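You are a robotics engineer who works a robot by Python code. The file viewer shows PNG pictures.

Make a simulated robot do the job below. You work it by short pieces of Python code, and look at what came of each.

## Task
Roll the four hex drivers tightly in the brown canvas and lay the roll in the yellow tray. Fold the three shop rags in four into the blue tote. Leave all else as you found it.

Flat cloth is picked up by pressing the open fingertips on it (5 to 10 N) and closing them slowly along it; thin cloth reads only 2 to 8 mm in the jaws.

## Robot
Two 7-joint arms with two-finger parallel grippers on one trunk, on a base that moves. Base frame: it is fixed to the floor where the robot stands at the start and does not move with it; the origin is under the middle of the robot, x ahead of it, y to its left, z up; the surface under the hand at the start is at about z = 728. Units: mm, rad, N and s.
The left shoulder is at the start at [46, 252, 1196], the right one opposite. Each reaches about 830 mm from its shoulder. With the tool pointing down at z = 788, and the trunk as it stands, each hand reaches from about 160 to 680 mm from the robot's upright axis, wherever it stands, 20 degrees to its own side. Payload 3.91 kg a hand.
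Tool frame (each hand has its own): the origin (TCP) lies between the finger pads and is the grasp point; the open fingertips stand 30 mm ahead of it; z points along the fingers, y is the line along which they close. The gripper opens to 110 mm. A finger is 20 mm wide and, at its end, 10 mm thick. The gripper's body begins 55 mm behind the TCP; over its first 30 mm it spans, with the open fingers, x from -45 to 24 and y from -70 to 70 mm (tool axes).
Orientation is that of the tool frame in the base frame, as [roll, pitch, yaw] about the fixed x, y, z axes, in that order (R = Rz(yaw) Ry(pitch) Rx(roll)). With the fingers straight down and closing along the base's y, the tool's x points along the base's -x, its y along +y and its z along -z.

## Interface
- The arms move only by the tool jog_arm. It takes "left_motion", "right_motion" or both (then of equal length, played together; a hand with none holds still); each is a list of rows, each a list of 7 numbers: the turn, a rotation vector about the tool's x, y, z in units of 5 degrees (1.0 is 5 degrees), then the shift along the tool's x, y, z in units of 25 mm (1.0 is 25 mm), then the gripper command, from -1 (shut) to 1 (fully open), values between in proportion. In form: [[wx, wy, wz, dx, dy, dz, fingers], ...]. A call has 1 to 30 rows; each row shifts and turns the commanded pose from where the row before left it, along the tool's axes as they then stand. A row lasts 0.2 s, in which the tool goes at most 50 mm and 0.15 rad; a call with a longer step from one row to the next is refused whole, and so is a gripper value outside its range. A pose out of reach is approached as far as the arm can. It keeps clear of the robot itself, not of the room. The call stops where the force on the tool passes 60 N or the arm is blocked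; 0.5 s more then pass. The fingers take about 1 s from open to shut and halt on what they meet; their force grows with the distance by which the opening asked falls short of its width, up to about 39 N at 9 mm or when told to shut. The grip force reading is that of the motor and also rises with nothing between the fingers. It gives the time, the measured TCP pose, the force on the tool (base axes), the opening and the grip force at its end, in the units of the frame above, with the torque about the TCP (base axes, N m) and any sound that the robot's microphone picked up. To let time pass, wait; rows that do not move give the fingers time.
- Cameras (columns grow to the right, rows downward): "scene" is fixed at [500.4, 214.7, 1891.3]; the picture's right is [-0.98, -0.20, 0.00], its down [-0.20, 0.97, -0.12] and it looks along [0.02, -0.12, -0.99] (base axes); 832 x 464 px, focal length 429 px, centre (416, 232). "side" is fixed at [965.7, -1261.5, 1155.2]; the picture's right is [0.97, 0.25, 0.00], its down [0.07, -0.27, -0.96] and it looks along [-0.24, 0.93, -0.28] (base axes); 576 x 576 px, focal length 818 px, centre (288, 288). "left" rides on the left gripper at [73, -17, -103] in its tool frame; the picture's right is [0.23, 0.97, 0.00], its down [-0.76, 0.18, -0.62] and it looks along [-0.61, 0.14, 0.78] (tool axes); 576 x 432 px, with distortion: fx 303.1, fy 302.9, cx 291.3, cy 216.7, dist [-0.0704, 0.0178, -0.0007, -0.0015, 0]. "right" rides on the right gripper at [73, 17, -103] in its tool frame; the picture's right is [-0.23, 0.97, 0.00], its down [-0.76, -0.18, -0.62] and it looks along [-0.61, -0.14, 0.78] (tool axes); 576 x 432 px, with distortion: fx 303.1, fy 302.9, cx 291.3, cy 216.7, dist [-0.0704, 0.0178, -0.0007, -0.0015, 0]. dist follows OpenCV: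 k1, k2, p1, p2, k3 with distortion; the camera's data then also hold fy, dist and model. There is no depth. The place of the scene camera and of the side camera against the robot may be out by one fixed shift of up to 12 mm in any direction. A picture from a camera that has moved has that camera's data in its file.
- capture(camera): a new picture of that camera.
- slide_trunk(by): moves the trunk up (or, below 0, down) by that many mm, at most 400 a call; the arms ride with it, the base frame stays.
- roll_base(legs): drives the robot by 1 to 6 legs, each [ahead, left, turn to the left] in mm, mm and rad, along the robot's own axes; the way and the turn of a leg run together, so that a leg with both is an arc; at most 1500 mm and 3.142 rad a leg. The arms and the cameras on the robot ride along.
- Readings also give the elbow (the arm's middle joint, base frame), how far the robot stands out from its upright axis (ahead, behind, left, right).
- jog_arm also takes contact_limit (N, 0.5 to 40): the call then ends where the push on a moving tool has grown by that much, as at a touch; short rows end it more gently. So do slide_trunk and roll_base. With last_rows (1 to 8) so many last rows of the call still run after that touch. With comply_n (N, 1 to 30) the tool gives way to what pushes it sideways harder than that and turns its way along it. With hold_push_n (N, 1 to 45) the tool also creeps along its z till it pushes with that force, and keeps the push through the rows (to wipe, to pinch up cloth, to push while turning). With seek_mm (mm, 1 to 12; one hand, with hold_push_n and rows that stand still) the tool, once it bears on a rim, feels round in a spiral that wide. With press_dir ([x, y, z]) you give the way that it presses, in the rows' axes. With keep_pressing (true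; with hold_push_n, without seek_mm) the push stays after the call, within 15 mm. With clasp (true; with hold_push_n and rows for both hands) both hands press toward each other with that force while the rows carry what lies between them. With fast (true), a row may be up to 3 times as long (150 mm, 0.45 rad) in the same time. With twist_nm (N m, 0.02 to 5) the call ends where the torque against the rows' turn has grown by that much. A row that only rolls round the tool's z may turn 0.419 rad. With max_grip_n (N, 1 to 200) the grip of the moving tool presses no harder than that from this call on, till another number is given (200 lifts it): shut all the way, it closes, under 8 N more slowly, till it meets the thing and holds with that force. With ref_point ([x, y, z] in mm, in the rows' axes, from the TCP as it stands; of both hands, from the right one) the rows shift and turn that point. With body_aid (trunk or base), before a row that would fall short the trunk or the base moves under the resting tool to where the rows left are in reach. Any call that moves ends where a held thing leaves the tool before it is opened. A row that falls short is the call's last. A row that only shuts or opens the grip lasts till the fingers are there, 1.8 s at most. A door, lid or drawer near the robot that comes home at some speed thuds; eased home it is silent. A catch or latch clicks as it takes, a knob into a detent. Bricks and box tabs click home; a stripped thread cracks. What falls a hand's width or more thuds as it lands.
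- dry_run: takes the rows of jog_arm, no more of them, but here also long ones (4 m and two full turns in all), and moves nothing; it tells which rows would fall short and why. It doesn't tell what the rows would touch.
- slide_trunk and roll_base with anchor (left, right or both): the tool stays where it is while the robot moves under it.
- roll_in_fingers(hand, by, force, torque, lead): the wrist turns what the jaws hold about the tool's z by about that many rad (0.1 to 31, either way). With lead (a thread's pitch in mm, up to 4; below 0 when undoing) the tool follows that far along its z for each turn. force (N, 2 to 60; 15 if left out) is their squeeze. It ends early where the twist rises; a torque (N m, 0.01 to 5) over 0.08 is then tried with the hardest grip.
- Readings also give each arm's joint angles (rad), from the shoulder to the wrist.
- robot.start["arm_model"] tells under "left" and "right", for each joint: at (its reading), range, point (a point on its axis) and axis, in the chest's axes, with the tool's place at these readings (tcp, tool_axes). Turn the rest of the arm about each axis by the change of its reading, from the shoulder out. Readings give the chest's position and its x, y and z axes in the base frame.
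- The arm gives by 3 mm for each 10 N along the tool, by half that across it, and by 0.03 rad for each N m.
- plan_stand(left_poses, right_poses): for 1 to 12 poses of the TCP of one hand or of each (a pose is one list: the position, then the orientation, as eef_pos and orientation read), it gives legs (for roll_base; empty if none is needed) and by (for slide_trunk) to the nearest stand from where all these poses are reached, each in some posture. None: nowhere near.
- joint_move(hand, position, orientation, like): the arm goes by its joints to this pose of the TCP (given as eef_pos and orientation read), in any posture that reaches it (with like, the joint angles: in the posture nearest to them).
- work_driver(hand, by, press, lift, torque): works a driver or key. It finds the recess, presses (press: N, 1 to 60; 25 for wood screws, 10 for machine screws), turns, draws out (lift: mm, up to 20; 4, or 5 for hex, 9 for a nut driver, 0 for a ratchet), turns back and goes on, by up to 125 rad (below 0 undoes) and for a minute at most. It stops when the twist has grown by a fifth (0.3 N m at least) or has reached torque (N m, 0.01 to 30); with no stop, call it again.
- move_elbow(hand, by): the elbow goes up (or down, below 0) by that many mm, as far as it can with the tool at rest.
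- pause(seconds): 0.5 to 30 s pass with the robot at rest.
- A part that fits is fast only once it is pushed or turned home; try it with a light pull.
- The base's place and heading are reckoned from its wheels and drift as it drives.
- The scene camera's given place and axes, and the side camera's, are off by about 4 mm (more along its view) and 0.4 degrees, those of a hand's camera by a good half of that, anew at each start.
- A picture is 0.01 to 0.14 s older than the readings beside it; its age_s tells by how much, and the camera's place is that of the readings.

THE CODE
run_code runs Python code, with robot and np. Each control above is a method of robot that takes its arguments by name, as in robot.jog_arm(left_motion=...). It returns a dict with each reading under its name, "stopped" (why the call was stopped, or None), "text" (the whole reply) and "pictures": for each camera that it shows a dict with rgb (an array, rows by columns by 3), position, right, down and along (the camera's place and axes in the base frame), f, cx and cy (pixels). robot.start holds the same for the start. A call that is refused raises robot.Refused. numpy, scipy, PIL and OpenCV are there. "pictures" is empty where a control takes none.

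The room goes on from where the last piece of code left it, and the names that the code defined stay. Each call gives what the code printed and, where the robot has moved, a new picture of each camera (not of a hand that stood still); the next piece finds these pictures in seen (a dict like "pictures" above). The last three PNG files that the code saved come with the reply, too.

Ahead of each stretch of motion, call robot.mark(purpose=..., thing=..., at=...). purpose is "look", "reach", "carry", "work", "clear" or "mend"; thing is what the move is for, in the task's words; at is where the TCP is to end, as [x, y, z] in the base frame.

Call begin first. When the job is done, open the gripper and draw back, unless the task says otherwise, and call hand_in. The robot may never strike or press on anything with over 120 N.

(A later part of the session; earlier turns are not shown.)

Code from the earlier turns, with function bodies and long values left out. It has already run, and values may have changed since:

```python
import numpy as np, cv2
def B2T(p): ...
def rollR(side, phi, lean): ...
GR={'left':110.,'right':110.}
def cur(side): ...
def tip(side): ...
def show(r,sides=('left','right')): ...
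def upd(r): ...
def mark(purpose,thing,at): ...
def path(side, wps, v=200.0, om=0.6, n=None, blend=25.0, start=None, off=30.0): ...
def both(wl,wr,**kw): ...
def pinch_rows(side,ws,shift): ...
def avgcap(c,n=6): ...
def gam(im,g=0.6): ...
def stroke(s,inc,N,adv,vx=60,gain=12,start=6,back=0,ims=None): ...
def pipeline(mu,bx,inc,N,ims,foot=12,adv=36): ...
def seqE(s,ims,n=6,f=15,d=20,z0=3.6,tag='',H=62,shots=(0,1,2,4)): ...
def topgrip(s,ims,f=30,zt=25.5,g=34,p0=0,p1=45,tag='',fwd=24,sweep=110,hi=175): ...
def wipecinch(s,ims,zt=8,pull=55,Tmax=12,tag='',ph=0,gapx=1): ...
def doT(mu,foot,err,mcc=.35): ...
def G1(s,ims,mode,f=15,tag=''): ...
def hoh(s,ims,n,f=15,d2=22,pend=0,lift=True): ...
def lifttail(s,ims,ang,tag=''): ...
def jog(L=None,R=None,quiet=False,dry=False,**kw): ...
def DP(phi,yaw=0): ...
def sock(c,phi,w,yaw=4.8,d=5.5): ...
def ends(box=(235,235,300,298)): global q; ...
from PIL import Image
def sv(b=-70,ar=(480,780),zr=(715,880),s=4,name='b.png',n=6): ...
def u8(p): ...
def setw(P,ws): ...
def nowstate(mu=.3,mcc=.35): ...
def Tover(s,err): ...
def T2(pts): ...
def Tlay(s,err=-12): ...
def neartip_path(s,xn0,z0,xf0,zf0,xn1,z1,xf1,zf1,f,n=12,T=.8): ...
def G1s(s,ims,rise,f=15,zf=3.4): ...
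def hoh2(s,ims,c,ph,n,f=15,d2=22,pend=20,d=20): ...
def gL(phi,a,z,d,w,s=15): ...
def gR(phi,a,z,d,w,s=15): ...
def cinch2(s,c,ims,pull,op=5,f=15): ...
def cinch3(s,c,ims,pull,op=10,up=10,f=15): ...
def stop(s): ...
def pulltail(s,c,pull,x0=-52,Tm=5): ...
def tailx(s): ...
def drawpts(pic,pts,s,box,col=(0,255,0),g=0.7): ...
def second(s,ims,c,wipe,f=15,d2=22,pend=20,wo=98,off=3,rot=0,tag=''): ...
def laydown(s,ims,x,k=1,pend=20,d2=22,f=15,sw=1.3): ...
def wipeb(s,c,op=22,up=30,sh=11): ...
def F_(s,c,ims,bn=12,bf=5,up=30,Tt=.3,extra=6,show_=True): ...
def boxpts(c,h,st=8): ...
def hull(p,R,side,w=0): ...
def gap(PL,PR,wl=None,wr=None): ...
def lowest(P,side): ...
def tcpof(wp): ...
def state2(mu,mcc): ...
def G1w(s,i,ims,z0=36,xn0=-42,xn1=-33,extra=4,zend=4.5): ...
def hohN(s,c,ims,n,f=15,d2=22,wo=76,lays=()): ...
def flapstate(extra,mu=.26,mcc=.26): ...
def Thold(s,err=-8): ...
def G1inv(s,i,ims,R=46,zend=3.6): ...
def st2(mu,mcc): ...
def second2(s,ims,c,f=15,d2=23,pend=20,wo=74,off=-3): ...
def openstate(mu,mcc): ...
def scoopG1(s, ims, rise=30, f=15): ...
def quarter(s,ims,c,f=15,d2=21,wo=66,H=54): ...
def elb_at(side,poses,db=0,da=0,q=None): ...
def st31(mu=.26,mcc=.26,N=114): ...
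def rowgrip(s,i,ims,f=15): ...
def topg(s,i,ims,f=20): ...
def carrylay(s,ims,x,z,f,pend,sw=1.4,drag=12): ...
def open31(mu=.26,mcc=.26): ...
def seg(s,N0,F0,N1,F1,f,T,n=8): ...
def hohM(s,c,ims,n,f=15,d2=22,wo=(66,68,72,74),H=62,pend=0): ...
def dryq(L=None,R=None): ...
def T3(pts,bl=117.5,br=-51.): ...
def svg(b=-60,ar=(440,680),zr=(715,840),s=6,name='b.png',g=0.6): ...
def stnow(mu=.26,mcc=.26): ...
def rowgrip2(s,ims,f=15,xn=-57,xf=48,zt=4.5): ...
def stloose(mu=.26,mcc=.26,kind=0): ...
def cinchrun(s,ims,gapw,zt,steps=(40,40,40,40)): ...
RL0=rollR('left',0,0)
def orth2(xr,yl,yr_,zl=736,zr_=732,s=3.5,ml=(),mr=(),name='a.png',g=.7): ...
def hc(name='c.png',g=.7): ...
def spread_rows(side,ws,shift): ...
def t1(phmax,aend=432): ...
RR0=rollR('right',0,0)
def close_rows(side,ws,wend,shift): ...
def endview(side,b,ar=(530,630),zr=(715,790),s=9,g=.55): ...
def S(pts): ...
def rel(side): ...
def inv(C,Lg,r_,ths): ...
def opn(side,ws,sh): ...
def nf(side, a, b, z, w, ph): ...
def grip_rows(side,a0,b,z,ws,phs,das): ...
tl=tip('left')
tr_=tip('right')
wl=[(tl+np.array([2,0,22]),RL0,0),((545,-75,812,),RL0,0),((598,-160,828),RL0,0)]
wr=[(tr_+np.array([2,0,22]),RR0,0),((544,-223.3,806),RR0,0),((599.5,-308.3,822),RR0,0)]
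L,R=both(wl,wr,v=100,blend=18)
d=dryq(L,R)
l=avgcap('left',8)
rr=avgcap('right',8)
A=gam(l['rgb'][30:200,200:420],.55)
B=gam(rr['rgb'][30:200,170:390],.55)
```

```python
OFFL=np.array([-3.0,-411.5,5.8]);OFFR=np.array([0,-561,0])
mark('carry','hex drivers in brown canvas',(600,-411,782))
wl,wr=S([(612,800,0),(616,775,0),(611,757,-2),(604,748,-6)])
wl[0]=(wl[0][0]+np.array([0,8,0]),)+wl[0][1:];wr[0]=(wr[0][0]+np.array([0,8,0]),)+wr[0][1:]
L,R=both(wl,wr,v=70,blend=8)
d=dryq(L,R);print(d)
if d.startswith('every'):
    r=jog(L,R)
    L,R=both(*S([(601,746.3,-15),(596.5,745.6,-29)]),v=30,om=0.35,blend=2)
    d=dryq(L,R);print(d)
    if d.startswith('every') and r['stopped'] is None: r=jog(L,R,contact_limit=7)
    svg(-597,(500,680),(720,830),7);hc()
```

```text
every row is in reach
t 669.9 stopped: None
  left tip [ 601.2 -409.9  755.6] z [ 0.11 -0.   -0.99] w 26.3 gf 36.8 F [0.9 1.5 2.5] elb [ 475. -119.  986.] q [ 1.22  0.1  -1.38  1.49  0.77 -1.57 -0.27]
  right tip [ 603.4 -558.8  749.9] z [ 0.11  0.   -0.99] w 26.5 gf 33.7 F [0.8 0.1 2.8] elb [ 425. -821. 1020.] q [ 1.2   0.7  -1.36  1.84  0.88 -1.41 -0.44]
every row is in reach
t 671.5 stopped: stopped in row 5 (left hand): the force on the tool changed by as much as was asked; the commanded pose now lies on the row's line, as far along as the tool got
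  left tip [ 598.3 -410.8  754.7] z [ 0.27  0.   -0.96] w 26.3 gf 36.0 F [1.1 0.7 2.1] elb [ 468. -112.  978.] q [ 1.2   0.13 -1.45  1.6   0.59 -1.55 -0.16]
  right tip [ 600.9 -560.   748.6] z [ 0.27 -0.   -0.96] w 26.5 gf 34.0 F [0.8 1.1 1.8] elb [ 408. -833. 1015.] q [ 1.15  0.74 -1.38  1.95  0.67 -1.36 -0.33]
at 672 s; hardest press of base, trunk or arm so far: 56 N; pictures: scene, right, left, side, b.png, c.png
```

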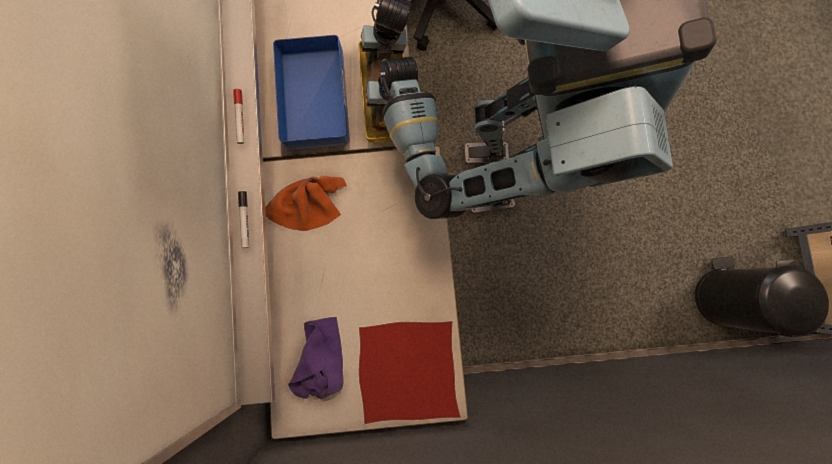

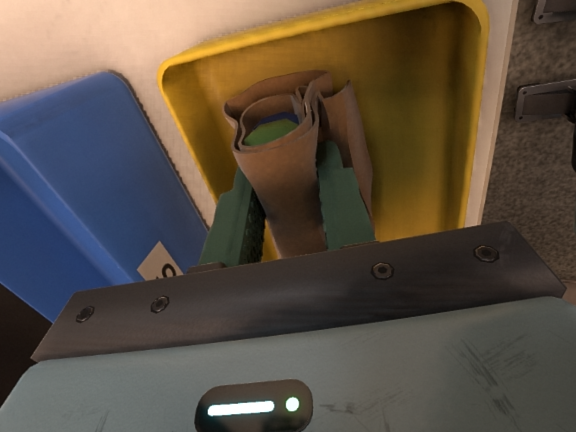

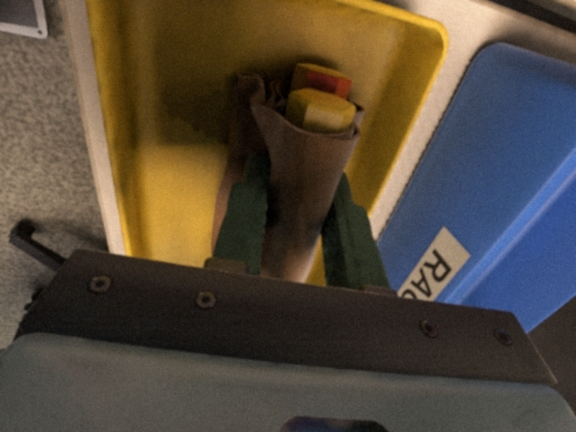

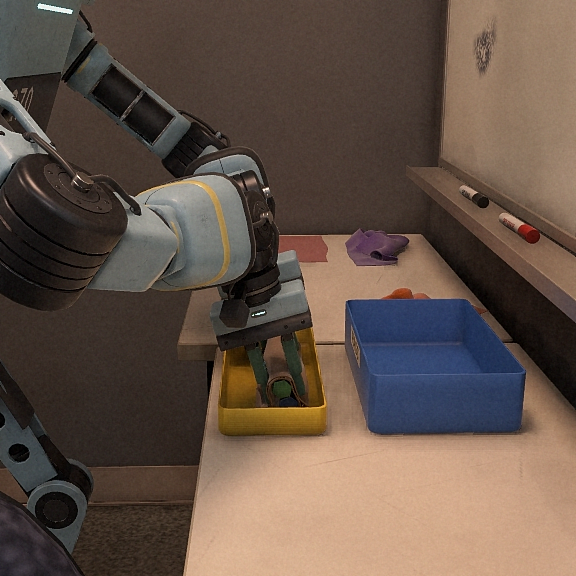

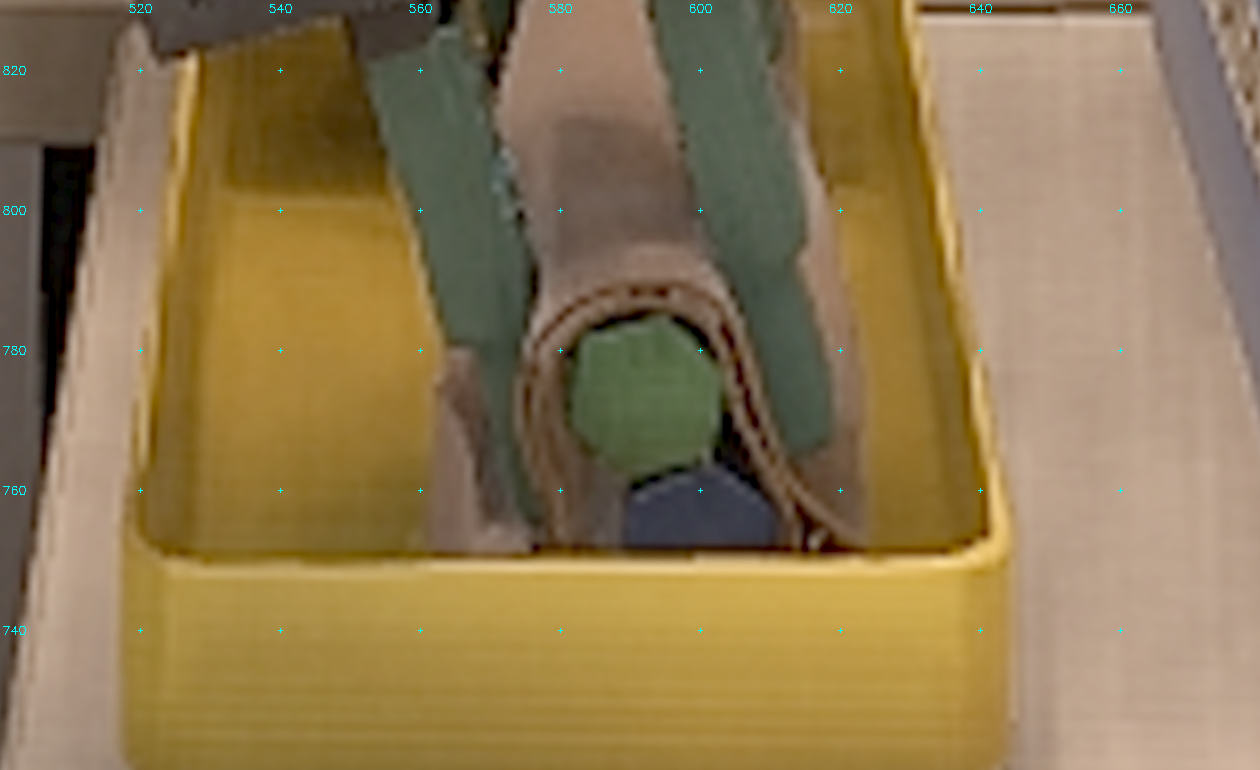

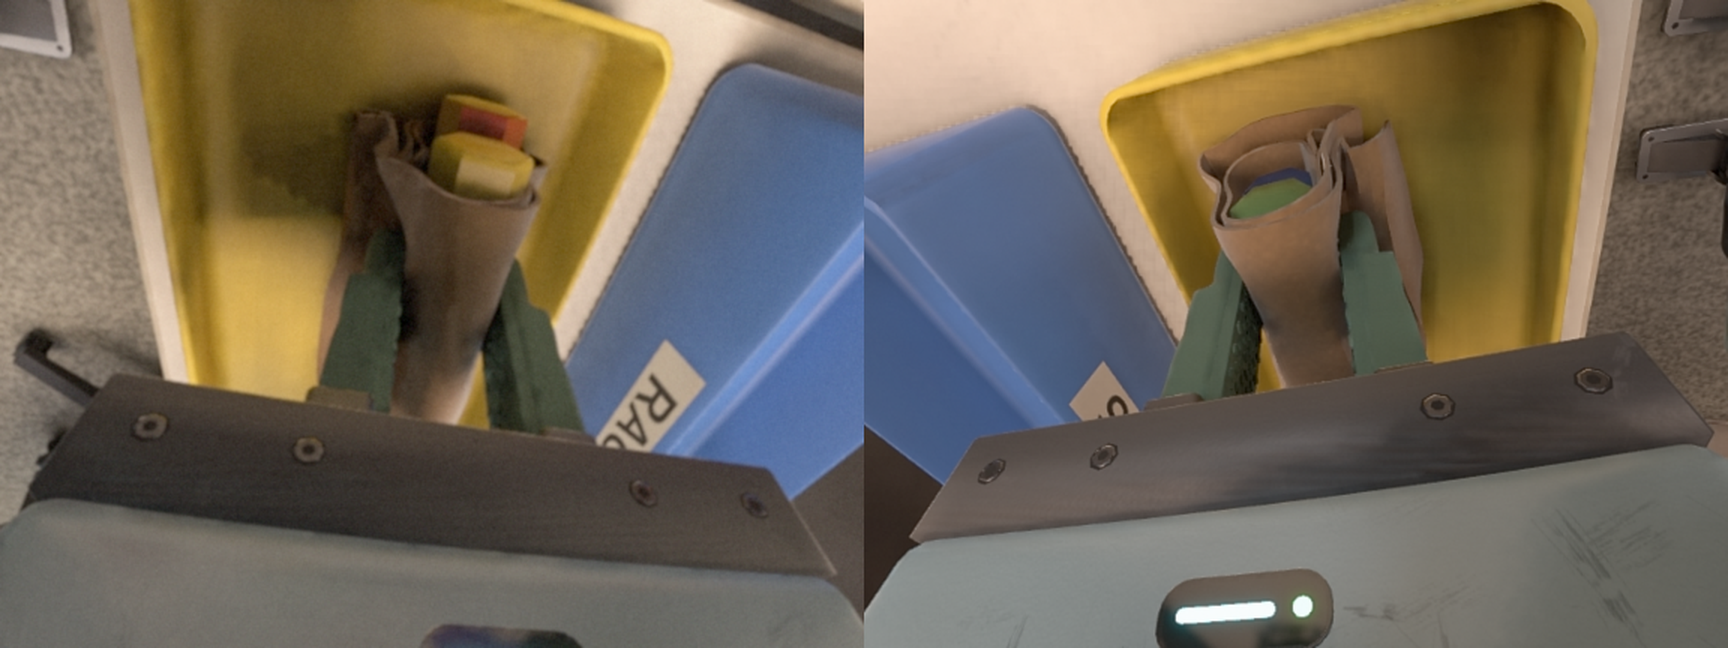

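```python
OFFL=np.array([-2.7,-410.8,6.1]);OFFR=np.array([0,-560,0])
L,R=both(*S([(596.5,748.4,-28)]),v=30,om=0.35)
d=dryq(L,R);print(d)
r=jog(L,R)
mark('clear','hex drivers in brown canvas',(580,-411,830))
def rel2(side,ph=28):
    p,Rm=cur(side);u=np.array([-np.cos(np.radians(ph)),0,-np.sin(np.radians(ph))]);out=[]
    for w in (32,38,44,47):
        f=(w-26.5)/(47-26.5);out.append((p+u*(w-26.5)/2*0.7+np.array([-1.0,0,6.0])*f,Rm,w))
    return out
if max(B2T(r['left_ft_force'])[2],B2T(r['right_ft_force'])[2])<12:
    L=rel2('left');R=rel2('right')
    GR0=dict(GR);GR['left']=47;GR['right']=47
    tl=L[-1][0]+30*L[-1][1][:,2];tr_=R[-1][0]+30*R[-1][1][:,2]
    n=6
    L+=path('left',[(tl+np.array([-6,0,20]),rollR('left',-24,0),47),(tl+np.array([0,0,50]),rollR('left',-12,0),47)],n=n,start=L[-1][:2])
    R+=path('right',[(tr_+np.array([-6,0,20]),rollR('right',-24,0),47),(tr_+np.array([0,0,50]),rollR('right',-12,0),47)],n=n,start=R[-1][:2])
    GR.update(GR0)
    d=dryq(L,R);print(d)
    if d.startswith('every'):
        r=jog(L,R)
svg(-597,(500,680),(720,830),7);hc()
orth2((500,670),(-450,-320),(-640,-510),zl=750,zr_=745,s=5.5)
```

```text
every row is in reach
t 673.0 stopped: None
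  left tip [ 593.9 -410.9  754.8] z [ 0.47  0.   -0.88] w 26.3 gf 36.9 F [0.6 2.1 2.6] elb [ 459. -105.  969.] q [ 1.17  0.15 -1.55  1.7   0.34 -1.56 -0.02]
  right tip [ 597.4 -560.2  748.8] z [ 0.47  0.   -0.88] w 26.5 gf 34.4 F [ 0.7 -0.3  2.7] elb [ 386. -843. 1005.] q [ 1.06  0.78 -1.42  2.06  0.34 -1.31 -0.2 ]
every row is in reach
t 675.4 stopped: None
  left tip [ 586.5 -411.   806.4] z [ 0.21 -0.   -0.98] w 47.3 gf 0.0 F [0.8 1.  0.1] elb [ 477. -111.  990.] q [ 1.24  0.13 -1.36  1.7   0.7  -1.7  -0.17]
  right tip [ 589.4 -559.6  800. ] z [ 0.21 -0.   -0.98] w 46.5 gf 0.1 F [0.4 0.3 0.2] elb [ 416. -840. 1031.] q [ 1.2   0.77 -1.31  2.06  0.8  -1.5  -0.34]
at 675 s; hardest press of base, trunk or arm so far: 56 N; pictures: scene, right, left, side, b.png, c.png, a.png
```

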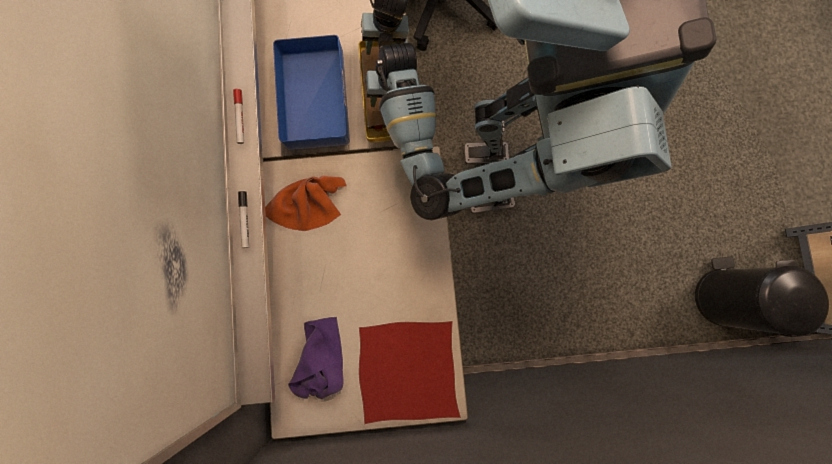

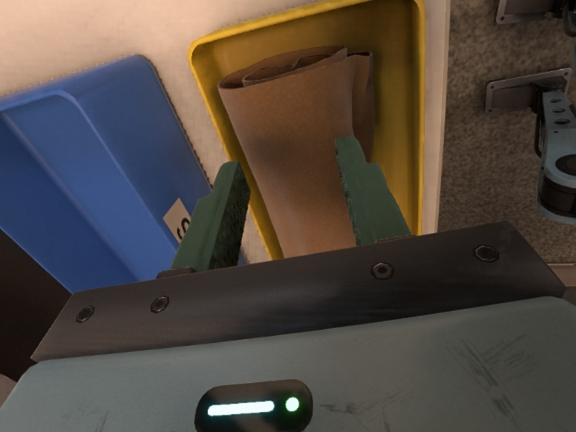

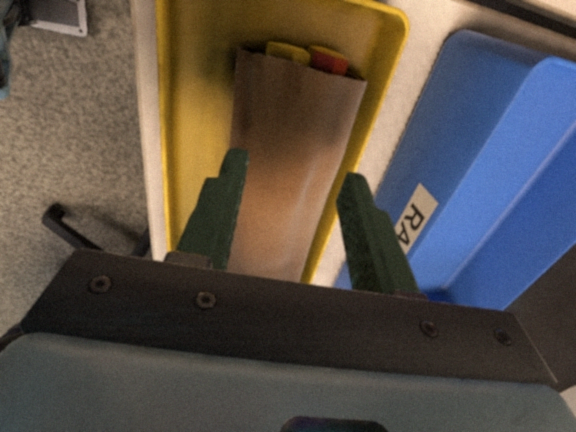

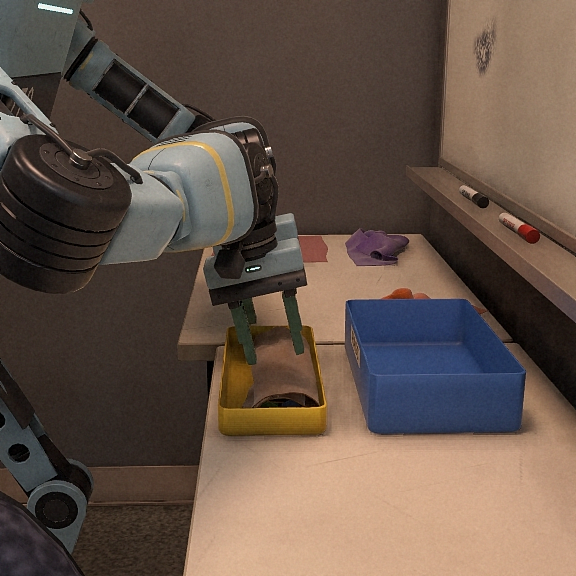

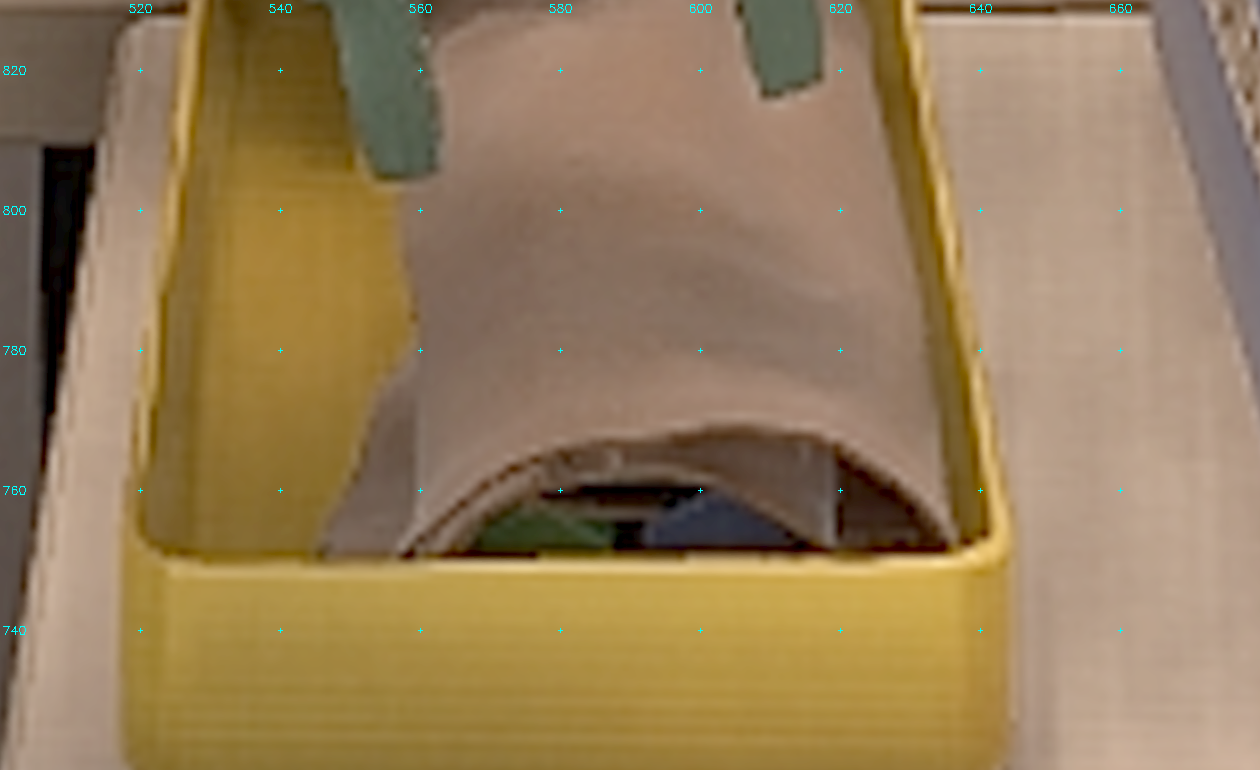

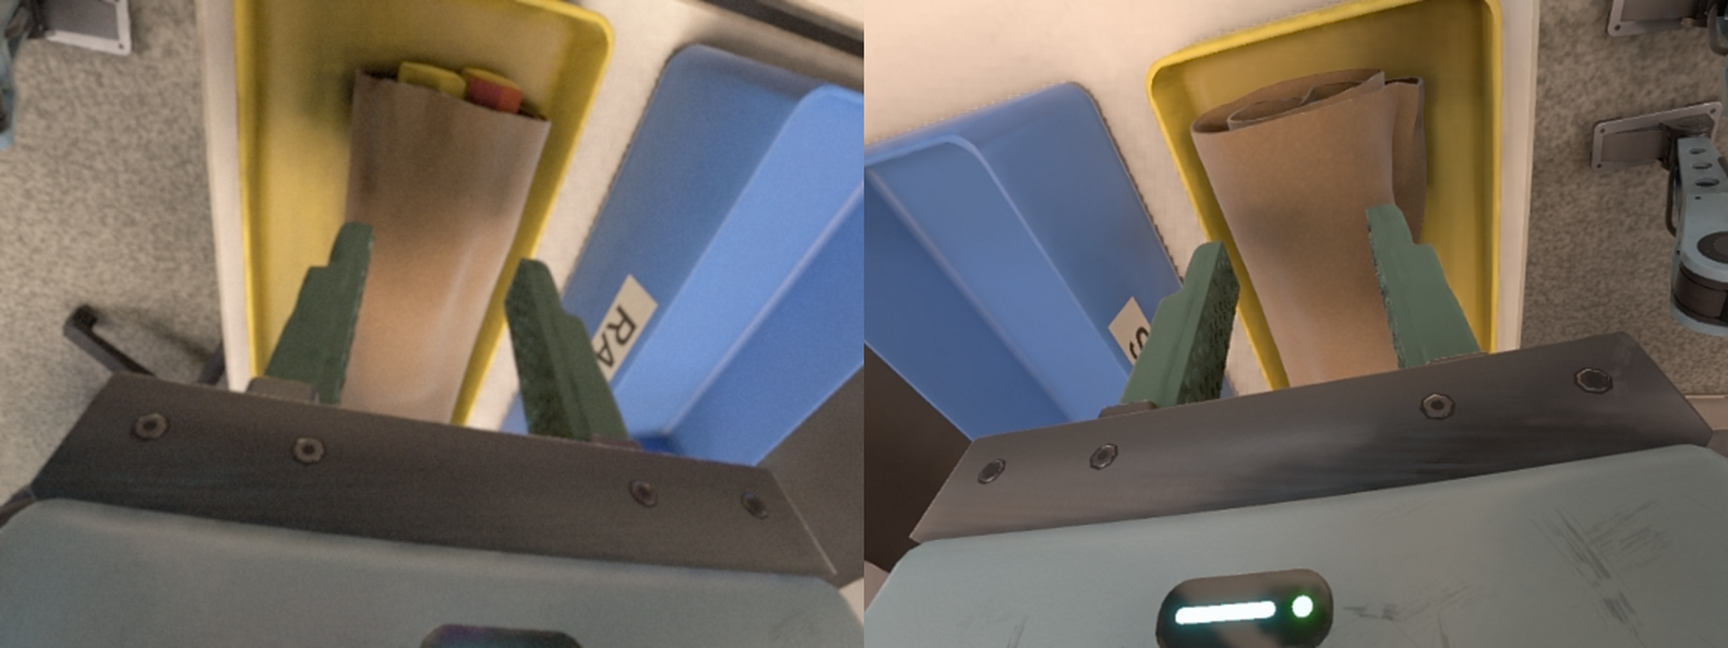

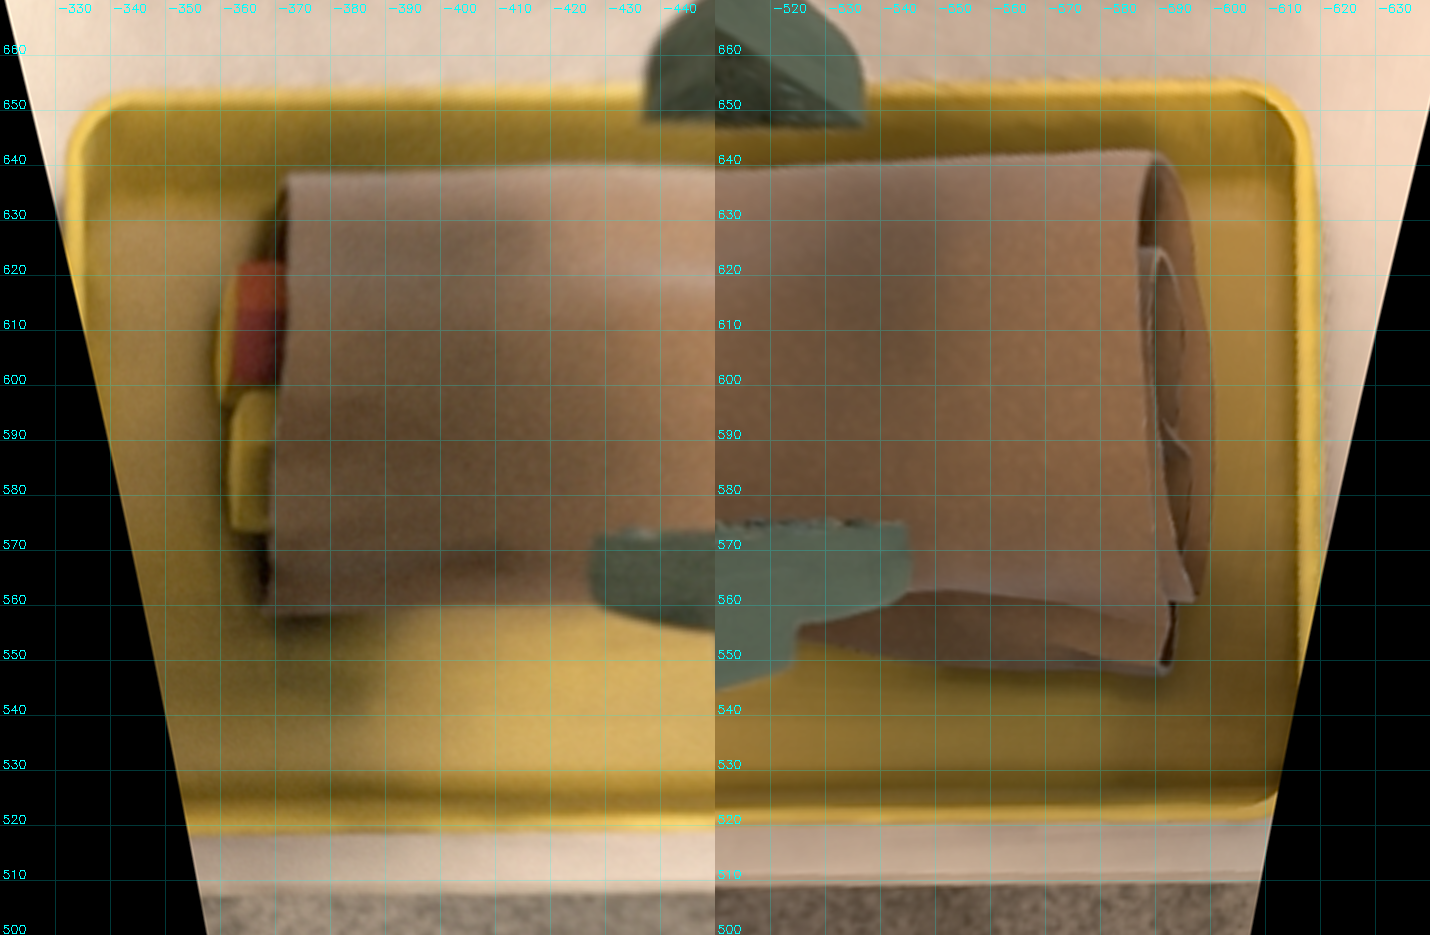

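```python
l=avgcap('left',12);rr=avgcap('right',12)
A=gam(l['rgb'][20:130,220:390],.5);B=gam(rr['rgb'][20:130,205:385],.5)
Image.fromarray(A).resize((1530,990),Image.BICUBIC).save('a.png');Image.fromarray(B).resize((1620,990),Image.BICUBIC).save('c.png')
```

```text
at 675 s; hardest press of base, trunk or arm so far: 56 N; pictures: a.png, c.png
```

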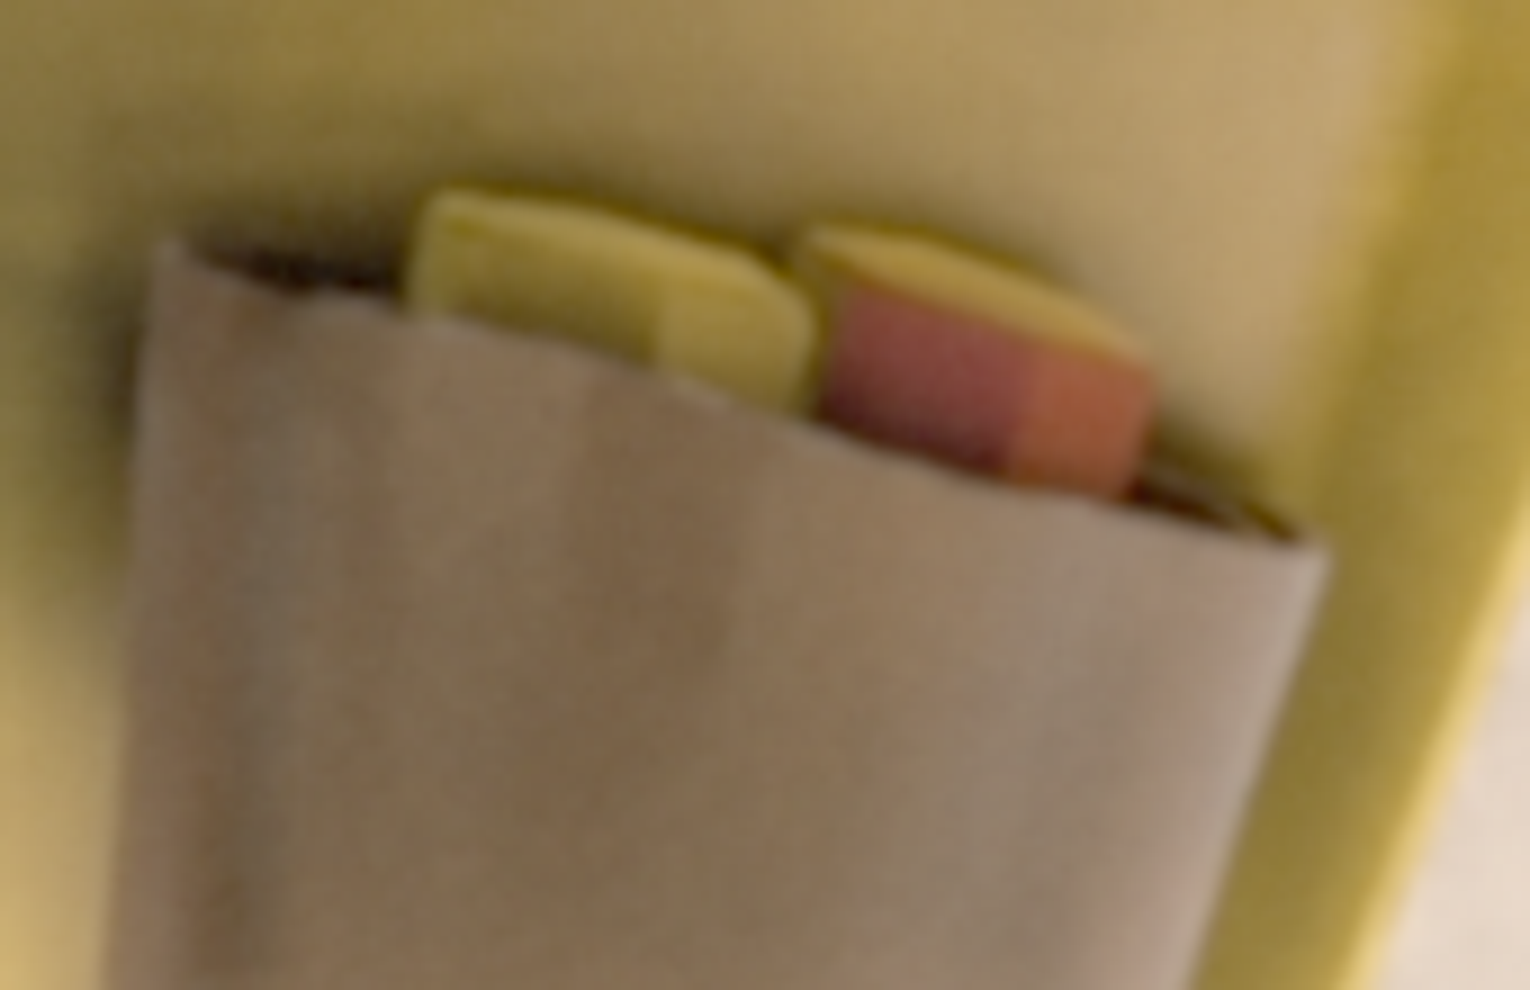

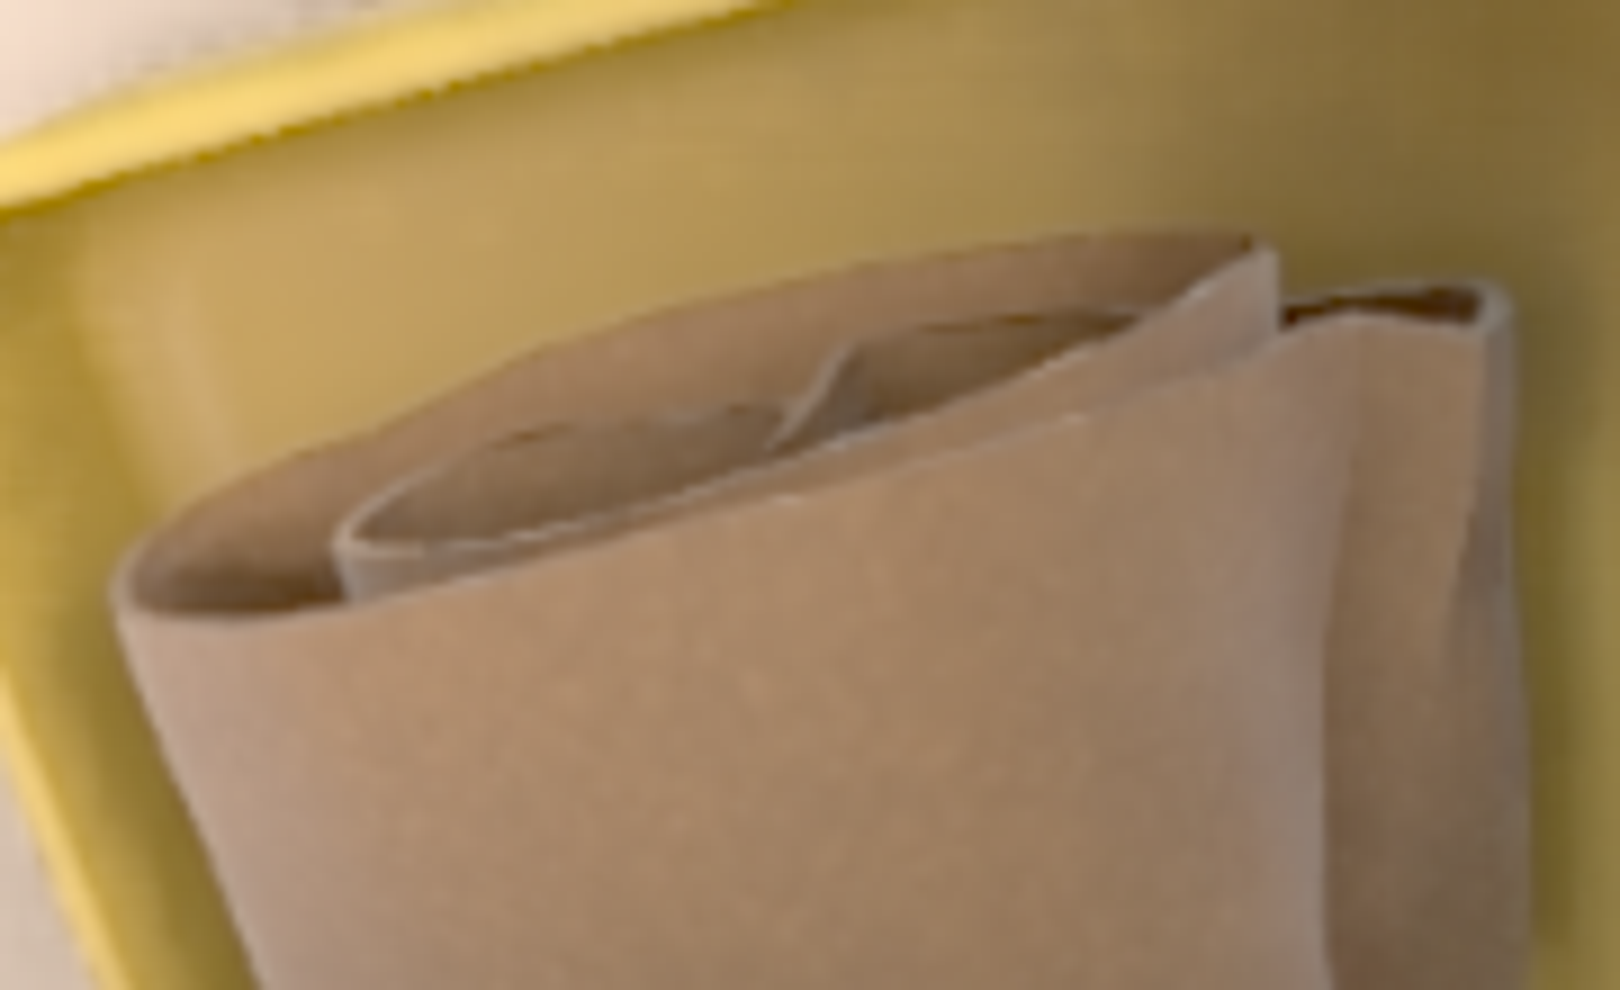

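```python
mark('mend','brown canvas',(597,-405,800))
L,R=both([((597.5,-405,788),RL0,24),((597.5,-405,774),RL0,24)],[((594.5,-555,782),RR0,24),((594.5,-555,768),RR0,24)],v=60,om=0.4,blend=5)
d=dryq(L,R);print(d)
r=jog(L,R)
svg(-555,(520,670),(735,830),8);hc()
```

```text
every row is in reach
t 677.1 stopped: None
  left tip [ 597.8 -404.8  773.9] z [ 0.   -0.01 -1.  ] w 23.1 gf 0.0 F [0.1 0.7 0. ] elb [ 475. -120.  988.] q [ 1.22  0.1  -1.29  1.47  0.86 -1.65 -0.33]
  right tip [ 595.1 -555.3  768. ] z [-0.  0. -1.] w 23.7 gf 0.0 F [0.2 0.4 0.4] elb [ 433. -815. 1025.] q [ 1.23  0.68 -1.32  1.82  1.01 -1.5  -0.48]
at 677 s; hardest press of base, trunk or arm so far: 56 N; pictures: scene, right, left, side, b.png, c.png
```

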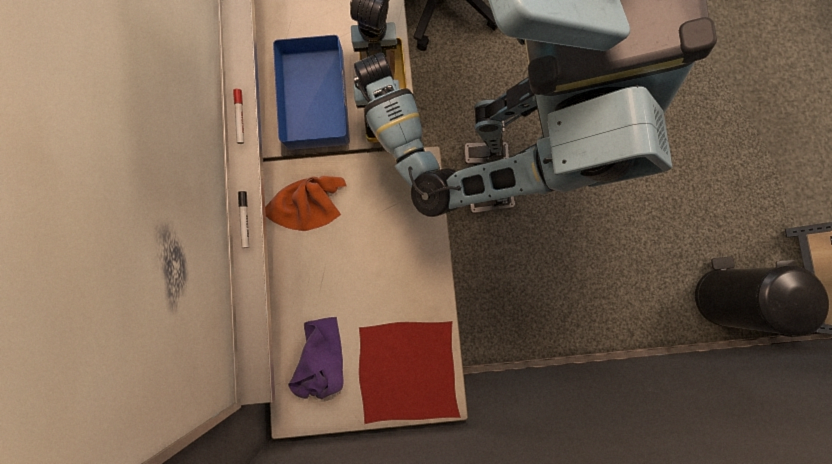

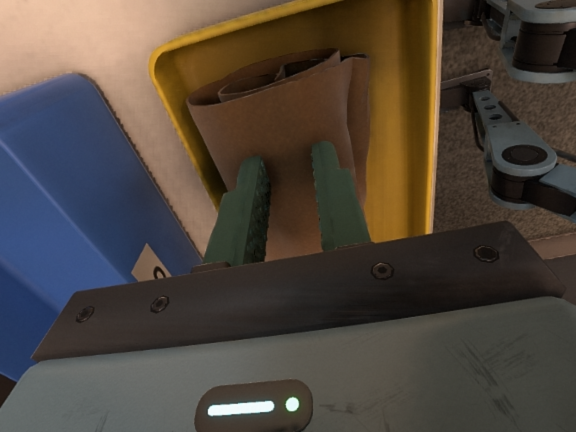

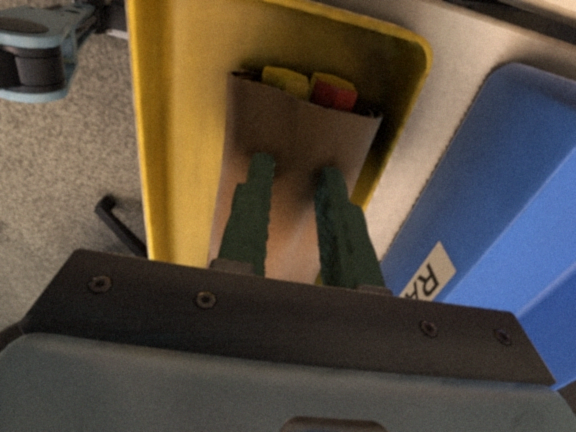

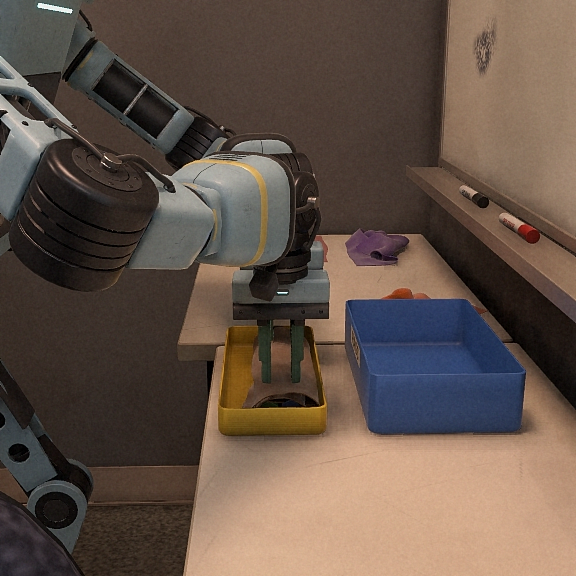

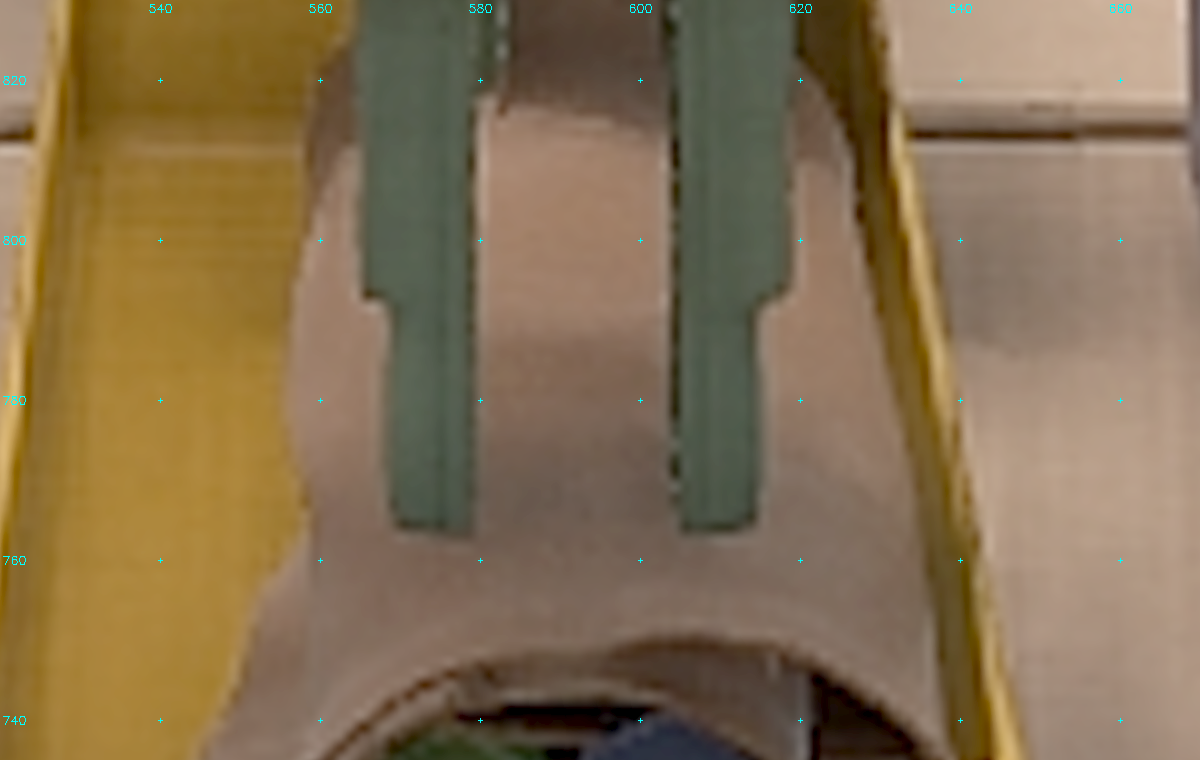

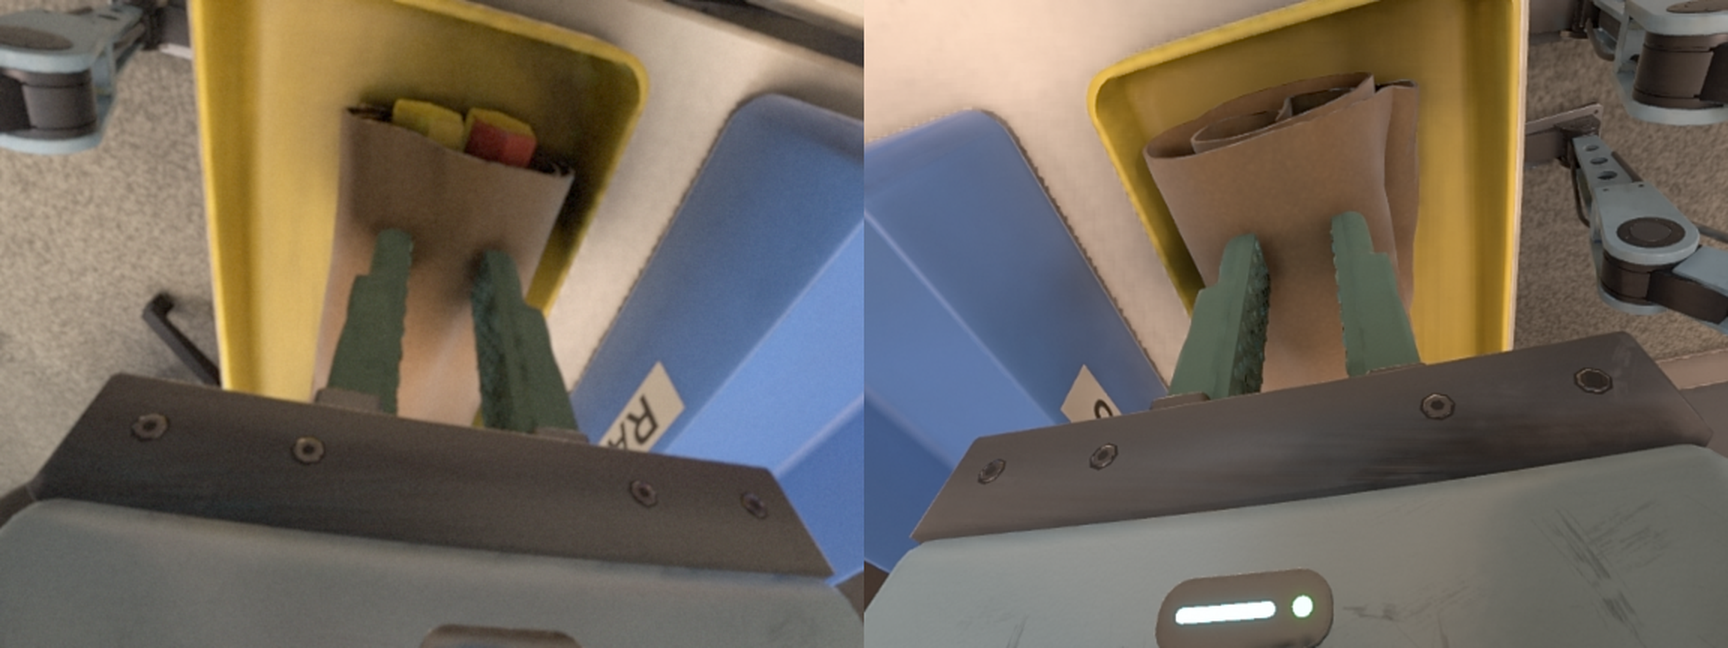

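```python
GR['left']=23;GR['right']=23
L=pinch_rows('left',[23,23,23,20,17,13,0,0],(0,0,0));R=pinch_rows('right',[23,23,23,20,17,13,0,0],(0,0,0))
r=jog(L,R,hold_push_n=4,max_grip_n=200)
svg(-590,(520,670),(735,830),8);hc()
```

```text
t 686.3 stopped: None
  left tip [ 597.7 -405.   766.3] z [-0. -0. -1.] w 0.0 gf 30.5 F [0.2 0.9 3.2] elb [ 474. -122.  986.] q [ 1.22  0.09 -1.3   1.45  0.85 -1.63 -0.35]
  right tip [ 594.6 -554.9  757.2] z [ 0. -0. -1.] w 0.0 gf 29.7 F [-0.6 -0.   3.5] elb [ 432. -813. 1020.] q [ 1.21  0.67 -1.33  1.8   0.99 -1.48 -0.48]
at 686 s; hardest press of base, trunk or arm so far: 56 N; pictures: scene, right, left, side, b.png, c.png
```

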